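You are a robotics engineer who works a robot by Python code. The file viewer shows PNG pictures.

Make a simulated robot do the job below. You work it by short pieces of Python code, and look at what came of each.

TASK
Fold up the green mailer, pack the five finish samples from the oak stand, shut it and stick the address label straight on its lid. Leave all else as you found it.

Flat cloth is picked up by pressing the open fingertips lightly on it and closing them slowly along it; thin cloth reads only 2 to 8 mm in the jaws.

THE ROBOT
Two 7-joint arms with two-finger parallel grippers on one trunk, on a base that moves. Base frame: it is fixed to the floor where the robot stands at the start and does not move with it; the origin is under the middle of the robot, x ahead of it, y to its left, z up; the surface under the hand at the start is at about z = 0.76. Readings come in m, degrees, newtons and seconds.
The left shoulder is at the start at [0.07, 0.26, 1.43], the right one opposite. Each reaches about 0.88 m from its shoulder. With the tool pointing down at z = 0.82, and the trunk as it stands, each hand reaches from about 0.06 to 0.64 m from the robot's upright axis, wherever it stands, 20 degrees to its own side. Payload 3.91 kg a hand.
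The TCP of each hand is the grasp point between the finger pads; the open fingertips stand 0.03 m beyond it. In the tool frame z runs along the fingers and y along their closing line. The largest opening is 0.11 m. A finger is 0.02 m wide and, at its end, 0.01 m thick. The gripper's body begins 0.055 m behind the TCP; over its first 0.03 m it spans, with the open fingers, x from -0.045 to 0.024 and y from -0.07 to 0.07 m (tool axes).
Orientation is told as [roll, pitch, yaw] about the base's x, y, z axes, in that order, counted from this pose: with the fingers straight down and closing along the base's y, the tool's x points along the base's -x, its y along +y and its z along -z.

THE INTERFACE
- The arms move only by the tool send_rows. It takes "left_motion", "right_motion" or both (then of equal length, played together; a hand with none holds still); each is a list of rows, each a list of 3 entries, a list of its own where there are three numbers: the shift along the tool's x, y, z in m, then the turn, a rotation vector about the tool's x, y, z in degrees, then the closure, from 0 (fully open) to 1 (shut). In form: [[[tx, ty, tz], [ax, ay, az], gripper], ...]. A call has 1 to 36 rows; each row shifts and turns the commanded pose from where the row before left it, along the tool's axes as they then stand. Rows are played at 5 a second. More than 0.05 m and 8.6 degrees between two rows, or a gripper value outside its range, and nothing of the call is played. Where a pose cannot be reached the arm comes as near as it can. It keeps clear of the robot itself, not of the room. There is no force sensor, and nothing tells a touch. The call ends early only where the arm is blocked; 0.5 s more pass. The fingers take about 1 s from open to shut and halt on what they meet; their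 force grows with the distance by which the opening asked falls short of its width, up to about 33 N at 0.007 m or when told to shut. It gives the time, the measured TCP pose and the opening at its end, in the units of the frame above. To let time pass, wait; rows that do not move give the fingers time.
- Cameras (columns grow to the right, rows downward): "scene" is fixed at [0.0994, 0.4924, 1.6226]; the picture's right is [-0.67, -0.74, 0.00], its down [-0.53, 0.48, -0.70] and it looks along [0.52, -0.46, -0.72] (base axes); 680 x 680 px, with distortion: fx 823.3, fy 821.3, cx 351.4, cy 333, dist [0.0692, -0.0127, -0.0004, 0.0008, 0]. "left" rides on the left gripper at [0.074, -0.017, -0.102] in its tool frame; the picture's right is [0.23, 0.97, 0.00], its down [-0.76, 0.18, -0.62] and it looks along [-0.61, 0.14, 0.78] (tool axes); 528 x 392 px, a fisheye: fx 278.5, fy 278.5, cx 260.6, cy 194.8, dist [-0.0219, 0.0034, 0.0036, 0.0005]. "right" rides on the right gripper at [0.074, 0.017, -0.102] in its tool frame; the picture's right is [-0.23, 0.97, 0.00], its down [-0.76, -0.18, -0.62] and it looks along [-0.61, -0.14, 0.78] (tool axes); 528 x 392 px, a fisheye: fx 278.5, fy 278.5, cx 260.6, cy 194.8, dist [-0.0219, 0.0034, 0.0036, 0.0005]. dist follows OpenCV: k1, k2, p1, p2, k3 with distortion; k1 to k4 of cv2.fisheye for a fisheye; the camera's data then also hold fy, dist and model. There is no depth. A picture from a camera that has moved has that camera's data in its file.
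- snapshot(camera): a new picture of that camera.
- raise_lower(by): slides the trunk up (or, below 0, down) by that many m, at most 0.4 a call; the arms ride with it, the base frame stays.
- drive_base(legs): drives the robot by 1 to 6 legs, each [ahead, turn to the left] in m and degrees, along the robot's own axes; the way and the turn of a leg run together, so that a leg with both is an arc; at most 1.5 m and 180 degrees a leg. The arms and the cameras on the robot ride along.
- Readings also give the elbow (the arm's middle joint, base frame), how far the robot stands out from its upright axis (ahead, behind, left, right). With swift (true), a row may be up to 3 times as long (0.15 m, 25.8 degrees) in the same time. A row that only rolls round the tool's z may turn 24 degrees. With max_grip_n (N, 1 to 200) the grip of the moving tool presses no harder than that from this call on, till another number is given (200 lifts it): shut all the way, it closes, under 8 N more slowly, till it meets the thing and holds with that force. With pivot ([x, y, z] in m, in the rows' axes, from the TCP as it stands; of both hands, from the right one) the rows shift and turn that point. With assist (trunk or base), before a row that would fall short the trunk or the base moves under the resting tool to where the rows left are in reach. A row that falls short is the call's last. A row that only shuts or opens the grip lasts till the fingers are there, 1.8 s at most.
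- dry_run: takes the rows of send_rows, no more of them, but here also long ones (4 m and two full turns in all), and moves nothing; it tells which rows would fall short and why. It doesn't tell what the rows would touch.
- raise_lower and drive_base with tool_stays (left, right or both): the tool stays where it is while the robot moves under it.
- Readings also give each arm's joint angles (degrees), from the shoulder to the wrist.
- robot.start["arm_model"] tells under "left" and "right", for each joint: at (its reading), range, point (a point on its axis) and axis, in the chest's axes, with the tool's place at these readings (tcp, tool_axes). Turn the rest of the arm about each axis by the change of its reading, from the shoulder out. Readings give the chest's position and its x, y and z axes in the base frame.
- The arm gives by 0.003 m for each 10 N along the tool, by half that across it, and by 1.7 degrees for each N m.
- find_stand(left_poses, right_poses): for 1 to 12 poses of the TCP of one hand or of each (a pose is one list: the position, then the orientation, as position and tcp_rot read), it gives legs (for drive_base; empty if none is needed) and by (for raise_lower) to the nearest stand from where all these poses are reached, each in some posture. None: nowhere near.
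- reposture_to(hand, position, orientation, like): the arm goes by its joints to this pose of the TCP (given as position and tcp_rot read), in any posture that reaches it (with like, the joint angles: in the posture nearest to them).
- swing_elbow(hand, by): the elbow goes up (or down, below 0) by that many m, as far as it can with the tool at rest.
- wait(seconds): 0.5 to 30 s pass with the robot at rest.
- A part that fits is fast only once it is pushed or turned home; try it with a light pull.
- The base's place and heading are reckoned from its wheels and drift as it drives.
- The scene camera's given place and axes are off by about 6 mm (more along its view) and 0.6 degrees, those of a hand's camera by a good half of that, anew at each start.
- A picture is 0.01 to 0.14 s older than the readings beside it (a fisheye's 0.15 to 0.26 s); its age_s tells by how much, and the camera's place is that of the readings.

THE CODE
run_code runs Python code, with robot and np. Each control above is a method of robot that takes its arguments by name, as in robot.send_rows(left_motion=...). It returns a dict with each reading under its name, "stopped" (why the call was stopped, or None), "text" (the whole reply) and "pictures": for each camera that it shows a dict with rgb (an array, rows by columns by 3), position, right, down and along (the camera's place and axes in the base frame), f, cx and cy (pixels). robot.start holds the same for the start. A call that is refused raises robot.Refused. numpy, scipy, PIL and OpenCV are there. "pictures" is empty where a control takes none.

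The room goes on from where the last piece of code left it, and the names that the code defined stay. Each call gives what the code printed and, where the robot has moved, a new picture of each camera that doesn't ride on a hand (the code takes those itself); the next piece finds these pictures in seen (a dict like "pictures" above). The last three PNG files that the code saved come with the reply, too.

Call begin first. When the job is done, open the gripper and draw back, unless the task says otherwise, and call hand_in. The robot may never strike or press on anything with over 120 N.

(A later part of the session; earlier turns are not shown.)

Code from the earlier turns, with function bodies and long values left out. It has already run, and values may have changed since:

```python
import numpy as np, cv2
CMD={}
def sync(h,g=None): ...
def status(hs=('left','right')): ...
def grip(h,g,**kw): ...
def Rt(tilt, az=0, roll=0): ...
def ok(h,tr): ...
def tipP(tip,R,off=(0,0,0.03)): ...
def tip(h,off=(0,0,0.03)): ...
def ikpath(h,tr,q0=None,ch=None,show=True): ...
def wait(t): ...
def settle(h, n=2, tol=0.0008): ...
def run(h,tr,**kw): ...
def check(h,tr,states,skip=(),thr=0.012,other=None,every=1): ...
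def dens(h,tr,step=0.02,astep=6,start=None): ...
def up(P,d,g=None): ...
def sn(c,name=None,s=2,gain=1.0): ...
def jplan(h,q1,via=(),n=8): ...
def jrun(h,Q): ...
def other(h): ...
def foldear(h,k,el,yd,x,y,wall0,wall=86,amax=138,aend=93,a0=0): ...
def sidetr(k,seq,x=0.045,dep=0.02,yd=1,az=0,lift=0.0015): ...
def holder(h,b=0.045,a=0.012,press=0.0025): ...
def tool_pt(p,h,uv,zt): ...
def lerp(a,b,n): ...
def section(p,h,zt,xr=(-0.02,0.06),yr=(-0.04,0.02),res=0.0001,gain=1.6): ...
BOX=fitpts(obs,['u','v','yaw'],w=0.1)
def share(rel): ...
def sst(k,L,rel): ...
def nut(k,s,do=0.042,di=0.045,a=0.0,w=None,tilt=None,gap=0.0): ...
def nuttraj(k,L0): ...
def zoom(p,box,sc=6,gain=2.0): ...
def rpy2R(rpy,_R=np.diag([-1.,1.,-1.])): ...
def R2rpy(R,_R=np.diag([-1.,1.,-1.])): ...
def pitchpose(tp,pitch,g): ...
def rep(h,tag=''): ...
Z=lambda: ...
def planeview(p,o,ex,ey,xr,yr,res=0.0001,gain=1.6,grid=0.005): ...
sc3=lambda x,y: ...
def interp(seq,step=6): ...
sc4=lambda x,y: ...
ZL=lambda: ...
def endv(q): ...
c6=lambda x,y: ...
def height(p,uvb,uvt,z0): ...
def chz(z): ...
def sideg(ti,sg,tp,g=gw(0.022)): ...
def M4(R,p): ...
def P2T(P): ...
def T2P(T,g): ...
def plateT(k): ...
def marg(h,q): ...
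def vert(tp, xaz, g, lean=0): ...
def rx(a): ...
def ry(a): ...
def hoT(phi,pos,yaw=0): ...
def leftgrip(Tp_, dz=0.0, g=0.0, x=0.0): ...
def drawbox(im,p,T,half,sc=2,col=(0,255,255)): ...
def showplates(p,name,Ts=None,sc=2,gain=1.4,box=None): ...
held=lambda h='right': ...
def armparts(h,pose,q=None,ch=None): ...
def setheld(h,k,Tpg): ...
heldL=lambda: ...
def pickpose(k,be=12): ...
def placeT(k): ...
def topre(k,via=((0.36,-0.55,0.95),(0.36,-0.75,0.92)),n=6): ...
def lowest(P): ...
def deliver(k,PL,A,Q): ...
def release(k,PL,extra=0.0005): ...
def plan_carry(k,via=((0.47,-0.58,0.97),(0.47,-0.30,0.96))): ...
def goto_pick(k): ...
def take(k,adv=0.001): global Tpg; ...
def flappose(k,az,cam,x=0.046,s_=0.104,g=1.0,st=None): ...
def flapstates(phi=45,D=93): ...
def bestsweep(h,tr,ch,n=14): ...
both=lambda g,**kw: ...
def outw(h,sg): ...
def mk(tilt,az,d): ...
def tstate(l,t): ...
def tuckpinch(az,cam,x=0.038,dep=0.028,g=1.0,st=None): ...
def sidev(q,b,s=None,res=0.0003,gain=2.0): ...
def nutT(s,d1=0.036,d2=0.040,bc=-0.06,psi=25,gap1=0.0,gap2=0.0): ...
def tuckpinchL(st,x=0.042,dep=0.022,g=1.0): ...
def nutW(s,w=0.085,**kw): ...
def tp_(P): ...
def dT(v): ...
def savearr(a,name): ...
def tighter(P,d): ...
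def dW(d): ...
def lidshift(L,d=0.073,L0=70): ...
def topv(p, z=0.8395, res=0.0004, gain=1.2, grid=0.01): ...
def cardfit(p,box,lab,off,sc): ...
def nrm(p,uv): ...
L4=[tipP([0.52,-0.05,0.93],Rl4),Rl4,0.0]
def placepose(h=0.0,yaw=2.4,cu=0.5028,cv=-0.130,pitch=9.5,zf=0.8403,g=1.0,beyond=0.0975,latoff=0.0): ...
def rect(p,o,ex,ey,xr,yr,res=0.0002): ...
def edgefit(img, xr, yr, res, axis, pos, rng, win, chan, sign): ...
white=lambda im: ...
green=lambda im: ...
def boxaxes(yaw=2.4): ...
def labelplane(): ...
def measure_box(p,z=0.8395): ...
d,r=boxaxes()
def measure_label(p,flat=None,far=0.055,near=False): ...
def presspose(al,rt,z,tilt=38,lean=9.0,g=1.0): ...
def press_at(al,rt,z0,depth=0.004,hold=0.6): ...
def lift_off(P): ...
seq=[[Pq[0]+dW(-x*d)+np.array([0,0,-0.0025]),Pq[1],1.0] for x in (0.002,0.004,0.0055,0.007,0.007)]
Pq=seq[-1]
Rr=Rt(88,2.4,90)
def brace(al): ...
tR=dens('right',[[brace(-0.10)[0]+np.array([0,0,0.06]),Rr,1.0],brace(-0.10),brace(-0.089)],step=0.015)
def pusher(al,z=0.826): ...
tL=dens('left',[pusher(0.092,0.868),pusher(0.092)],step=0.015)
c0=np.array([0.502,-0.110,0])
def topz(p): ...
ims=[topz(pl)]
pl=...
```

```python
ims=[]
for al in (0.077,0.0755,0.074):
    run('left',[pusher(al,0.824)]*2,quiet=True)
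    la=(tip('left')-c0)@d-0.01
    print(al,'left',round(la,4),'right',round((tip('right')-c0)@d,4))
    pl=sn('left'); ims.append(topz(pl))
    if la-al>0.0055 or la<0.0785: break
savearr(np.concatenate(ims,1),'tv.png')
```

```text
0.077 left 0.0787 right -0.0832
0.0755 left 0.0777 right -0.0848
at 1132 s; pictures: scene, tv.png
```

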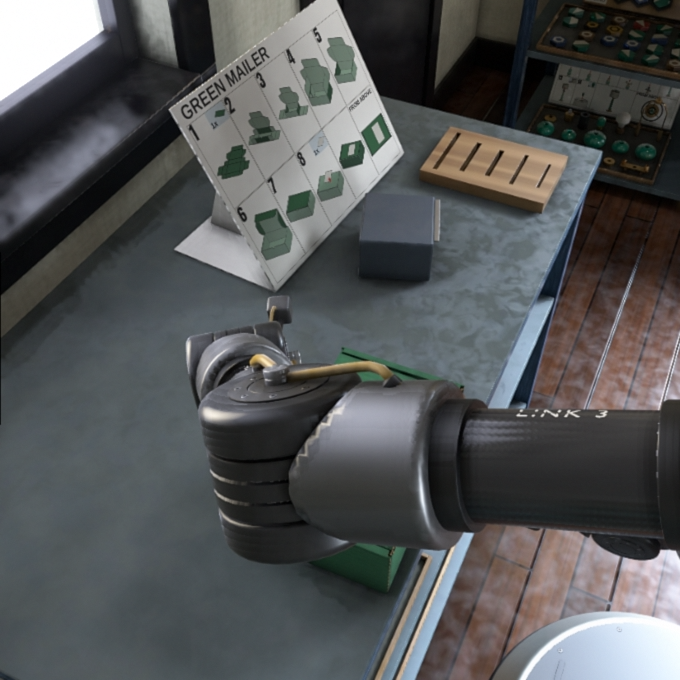

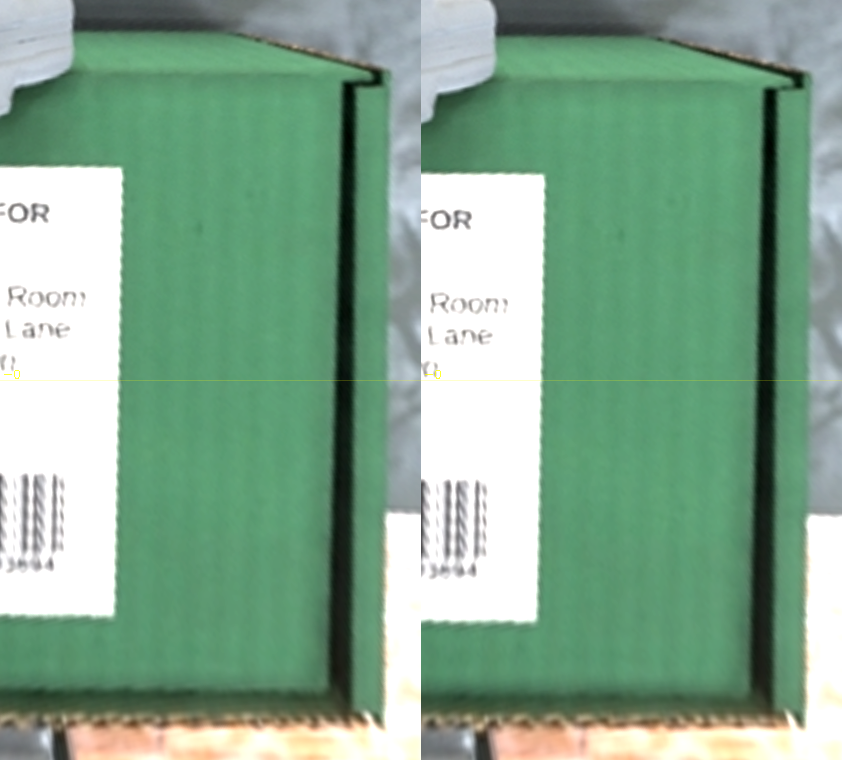

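```python
run('left',[pusher(a,0.824) for a in (0.079,0.084,0.092,0.096)],quiet=True)
run('right',[brace(a) for a in (-0.087,-0.093,-0.10,-0.11)],quiet=True)
run('left',dens('left',[pusher(0.096,0.88),L4[:2]+[1.0]],step=0.02))
grip('left',0.0)
wait(2)
pl=sn('left','l.png',gain=0.9)
print(measure_label(pl,flat=0.8405,near=True)[0])
imb,xr,yr=measure_box(pl,0.8405)
print('back',edgefit(imb,xr,yr,0.0002,'y',0.080,(-0.08,0.10),0.012,green,-1))
print('right wall outer',edgefit(imb,xr,yr,0.0002,'x',0.126,(-0.06,0.07),0.006,green,-1))
savearr(imb,'tv.png')
```

```text
left meas [ 0.5206 -0.0255  0.9523] err [0.0027 0.0009 0.0038] ang 0.4 w 0.0 q [73.4, 41.6, -109.6, 97.1, -17.2, 12.5, -122.3] elb [0.3689 0.3376 1.243 ]
left meas [ 0.521  -0.0252  0.9528] err [0.003  0.0013 0.0043] ang 0.4 w 0.1099 q [73.5, 41.7, -109.5, 97.1, -17.3, 12.7, -122.3] elb [0.3673 0.3399 1.244 ]
{'left': (-17.1, -1.03, 0.12), 'right': (59.5, -1.62, 0.08), 'far': (54.0, -0.24, 0.09), 'near': (-59.5, -0.39, 0.15)}
back (np.float64(77.2), np.float64(-0.01), np.float64(0.08))
right wall outer (np.float64(126.4), np.float64(-0.31), np.float64(0.26))
at 1140 s; pictures: scene, l.png, tv.png
```

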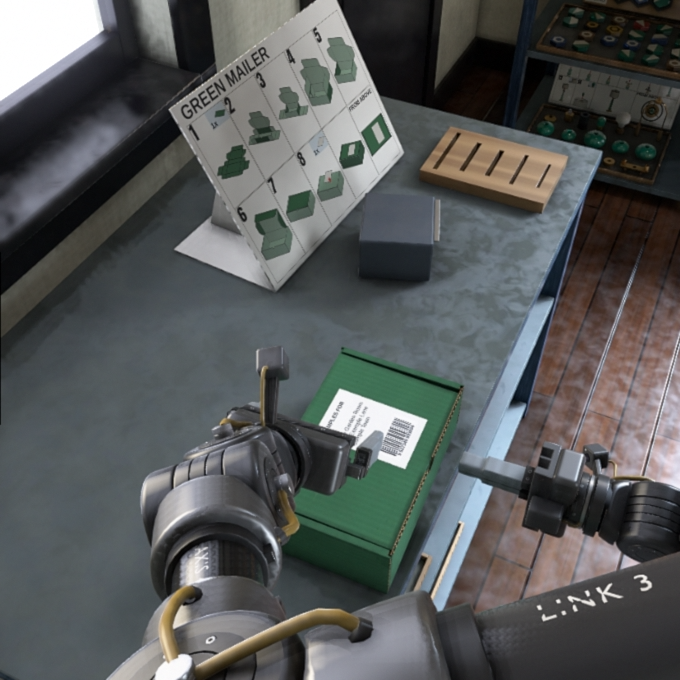

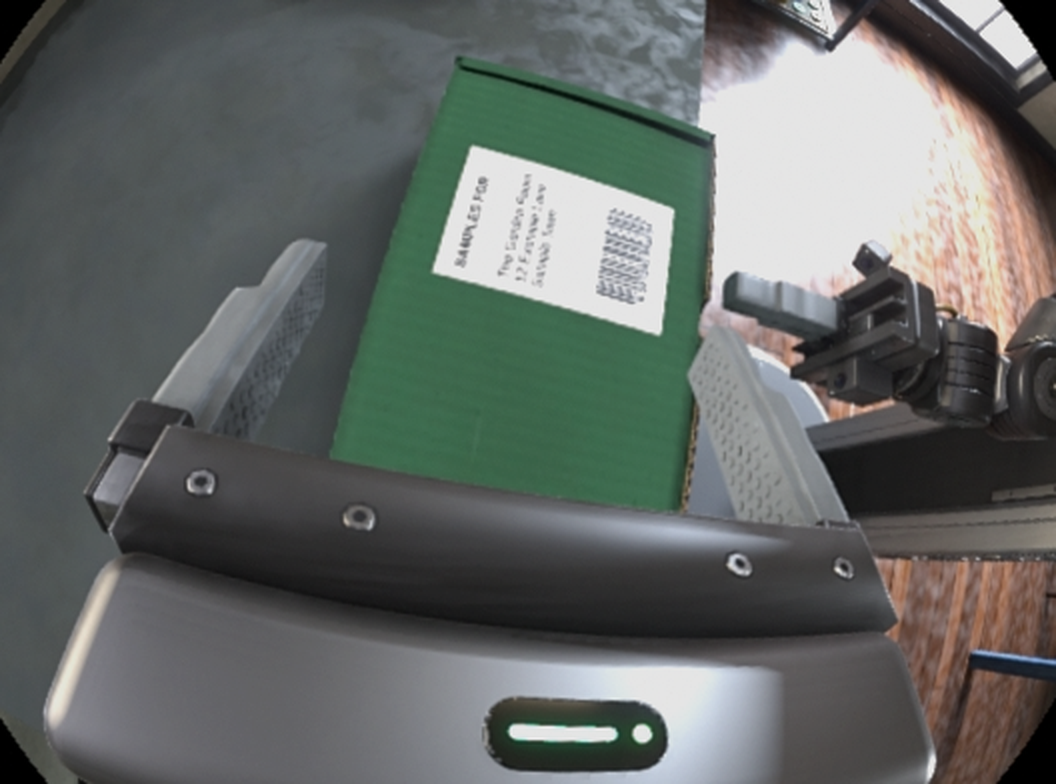

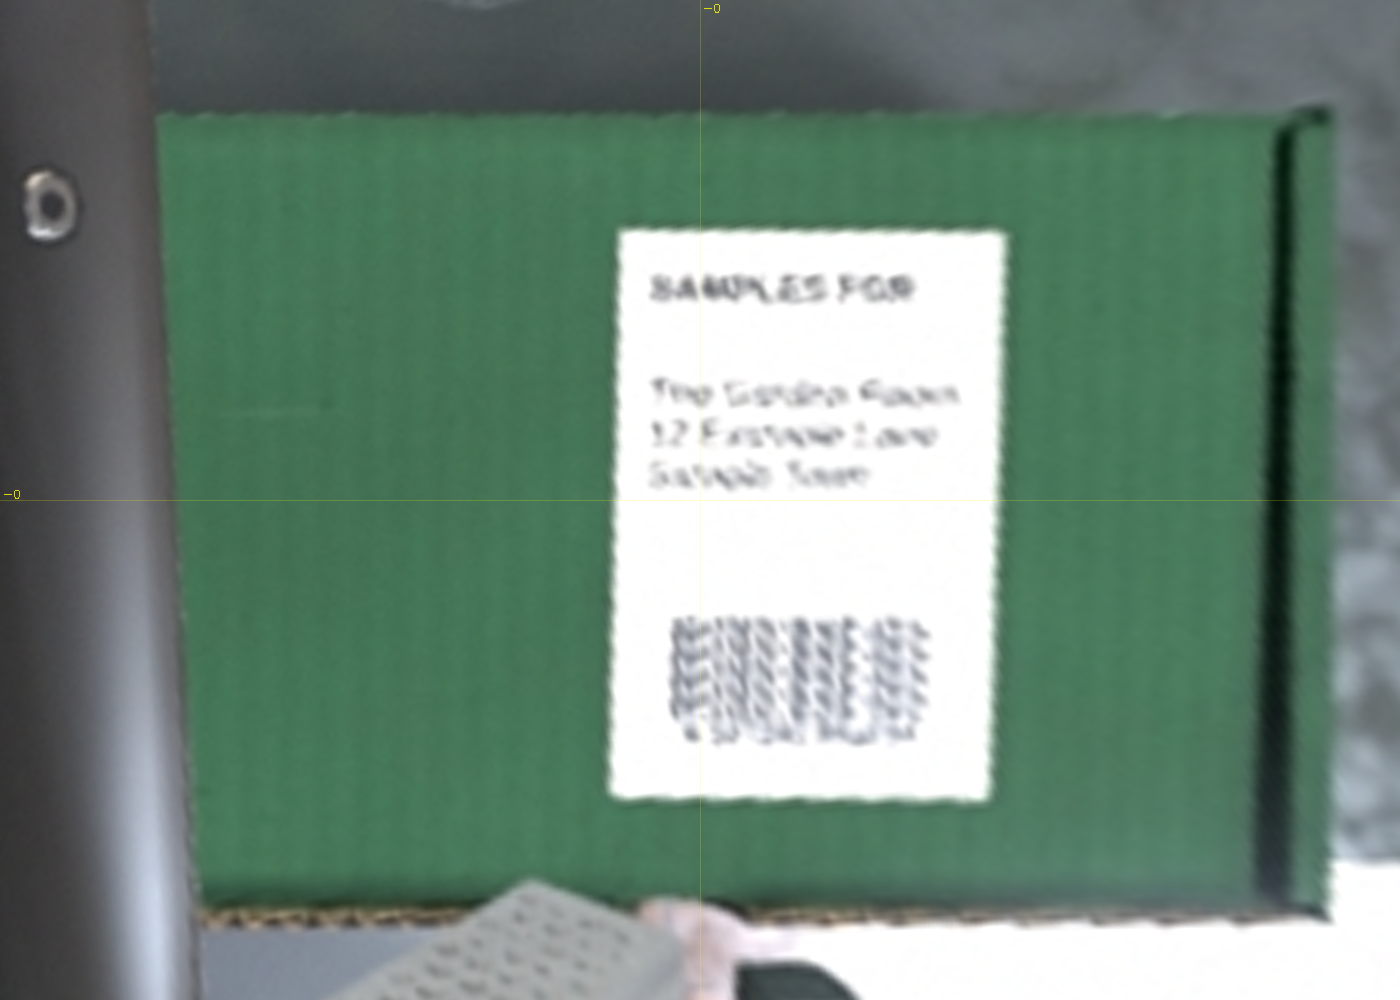

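```python
sync('left')
Rf=Rt(80,10,90)
Pf=[tipP([0.40,-0.36,0.97],Rf),Rf,0.0]
tR=dens('right',[up(CMD['right'],0.10),Pf],step=0.025)
Rl=Rt(70,-75,0)
tL=dens('left',[up(CMD['left'],0.04),[tipP([0.42,0.17,0.99],Rl),Rl,0.0]],step=0.025)
print(ok('right',tR),ok('left',tL))
check('right',tR,[BOX]*len(tR),thr=0.02,other=other('right')); check('left',tL,[BOX]*len(tL),thr=0.02,other=other('left'))
run('left',tL); run('right',tR)
grip('right',0.0)
wait(10)
status()
ps=sn('scene')
savearr(zoom(ps,(230,320,490,610),sc=4,gain=1.2),'z.png')
pl=sn('left','l.png')
i2,xr,yr=measure_box(ps,0.8405)
print('scene back',edgefit(i2,xr,yr,0.0002,'y',0.082,(-0.11,0.11),0.008,green,-1)); print(measure_label(ps,flat=0.8405,far=0.058,near=True)[0])
```

```text
True True
check right 13 {}
check left 12 {}
left meas [0.4114 0.1958 0.9965] err [-0.0013 -0.0014 -0.0038] ang 0.3 w 0.1099 q [62.7, 78.3, -110.7, 104.8, 1.7, 39.2, -132.9] elb [0.1688 0.4764 1.2839]
right meas [ 0.3702 -0.3706  0.9768] err [-0.0007 -0.0055  0.0016] ang 0.2 w 0.1097 q [-14.9, 39.3, -58.0, 131.0, 54.2, -15.0, -86.1] elb [ 0.0101 -0.6271  1.0312]
right meas [ 0.3696 -0.3694  0.9747] err [-0.0013 -0.0042 -0.0005] ang 0.2 w 0.1097 q [-14.9, 39.3, -58.0, 130.7, 54.1, -14.9, -86.0] elb [ 0.0101 -0.6271  1.0312]
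left meas [0.411  0.1949 0.9977] err [-0.0017 -0.0023 -0.0026] ang 0.3 w 0.1099 q [62.9, 78.4, -110.7, 105.0, 1.5, 39.1, -132.8] elb [0.1698 0.4724 1.2814]
right meas [ 0.3696 -0.3694  0.9747] err [-0.0013 -0.0042 -0.0005] ang 0.2 w 0.1097 q [-14.9, 39.3, -58.0, 130.7, 54.1, -14.9, -85.9] elb [ 0.0101 -0.6271  1.0312]
scene back (np.float64(80.7), np.float64(-0.22), np.float64(0.11))
{'left': (-15.5, -1.5, 0.09), 'right': (60.8, -1.48, 0.11), 'far': (57.7, -0.46, 0.04), 'near': (-58.4, -0.39, 0.08)}
at 1158 s; pictures: scene, z.png, l.png
```

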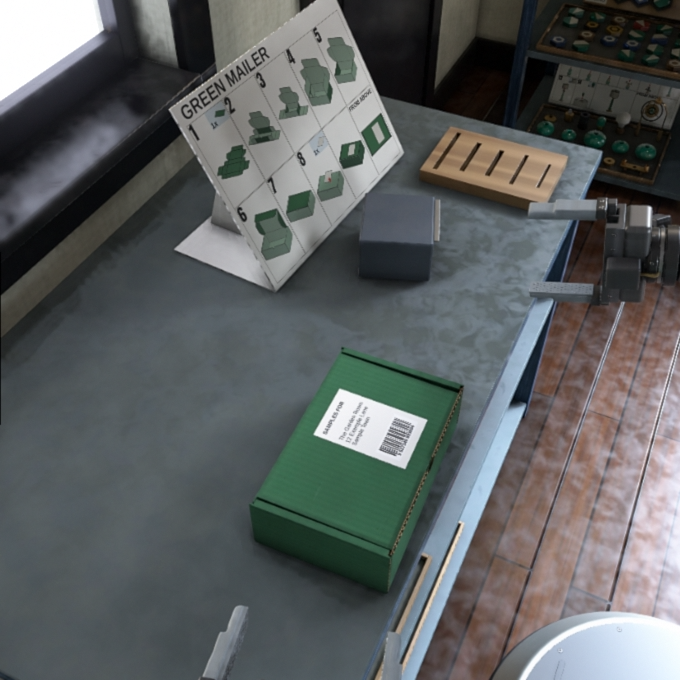

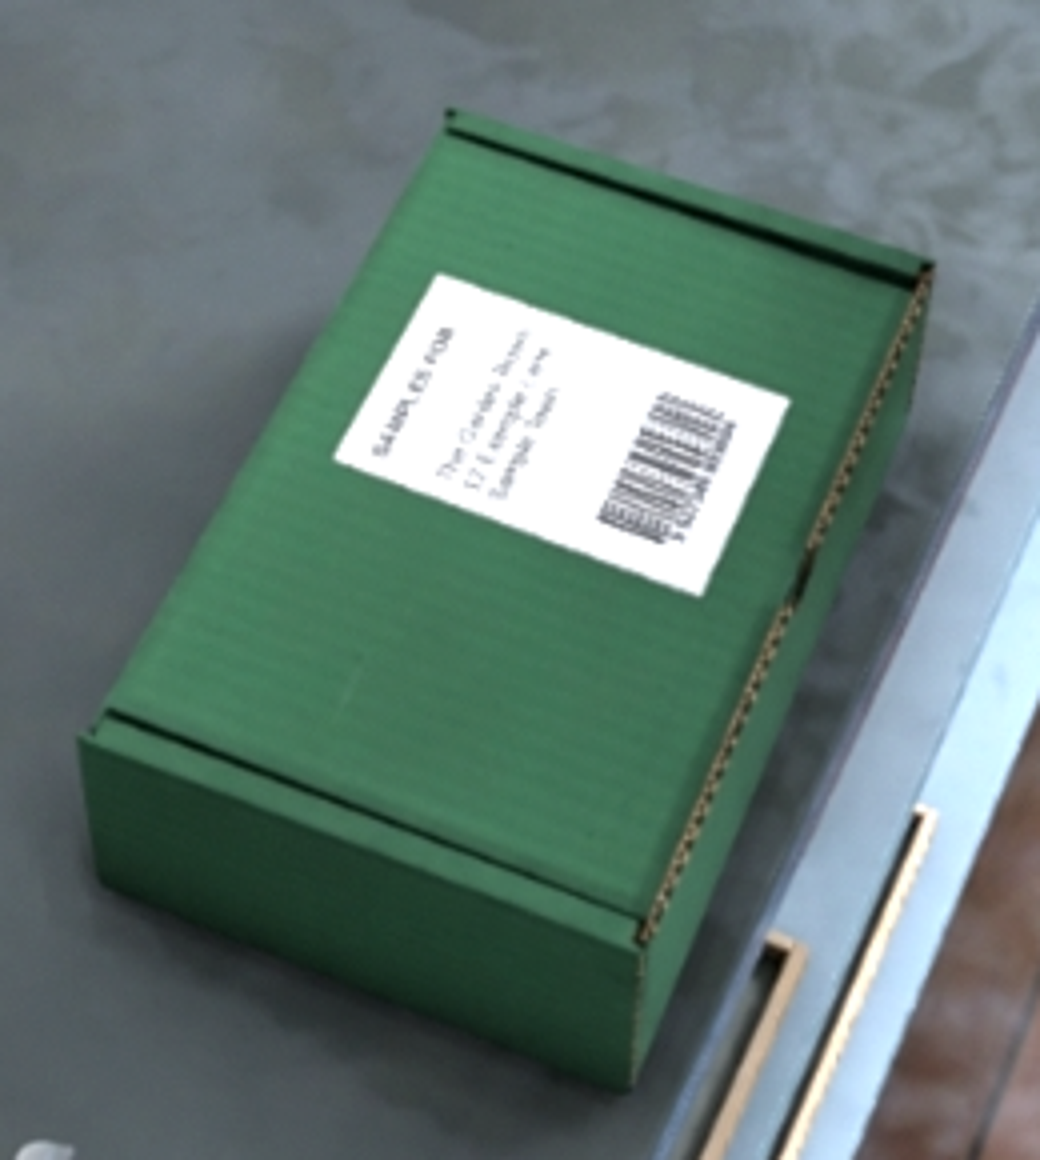

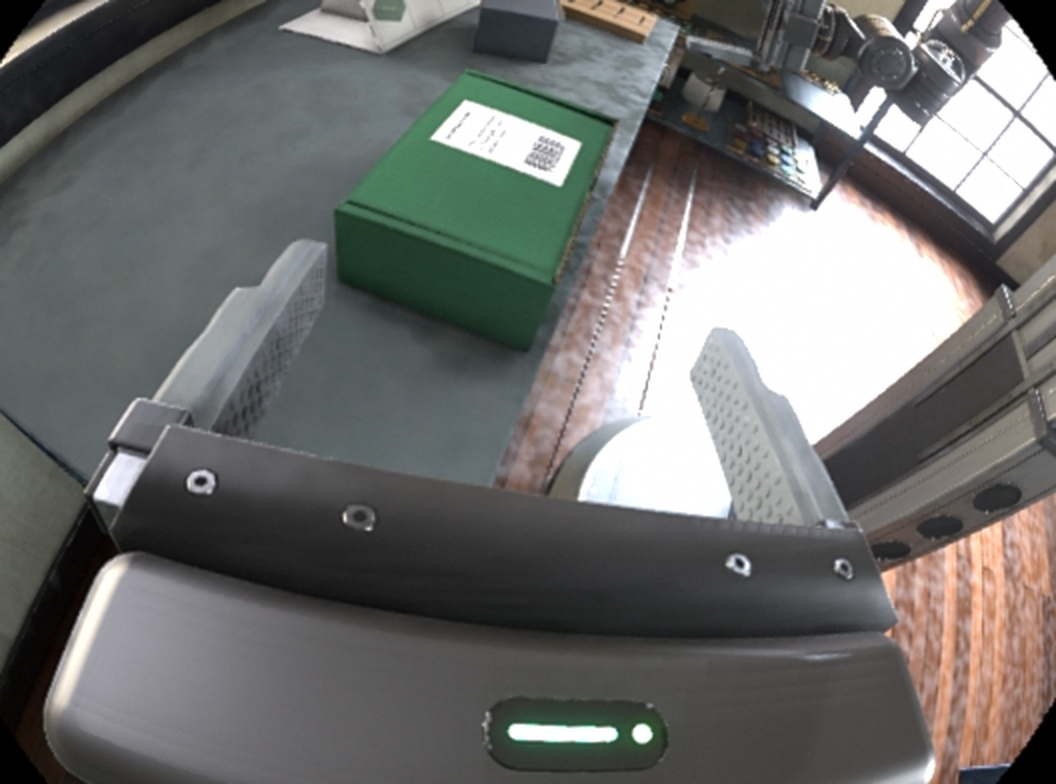

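```python
s0=robot.start['pictures']['scene']
savearr(np.concatenate([s0['rgb'],ps['rgb']],1),'cmp.png')
print(s0['position'],ps['position'])
```

```text
[0.0994 0.4924 1.6226] [0.2748 0.4046 1.6296]
at 1158 s; pictures: cmp.png
```

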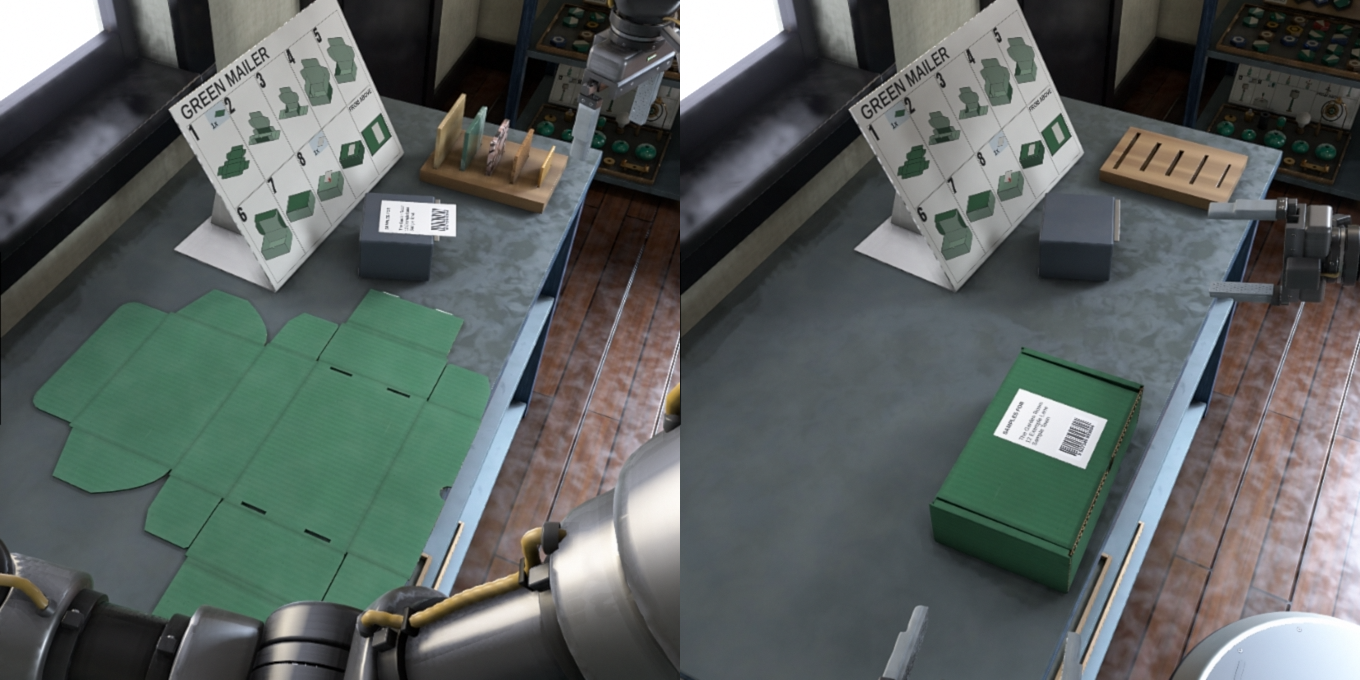

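Request:
hand_in()

```text
Handed in.
```

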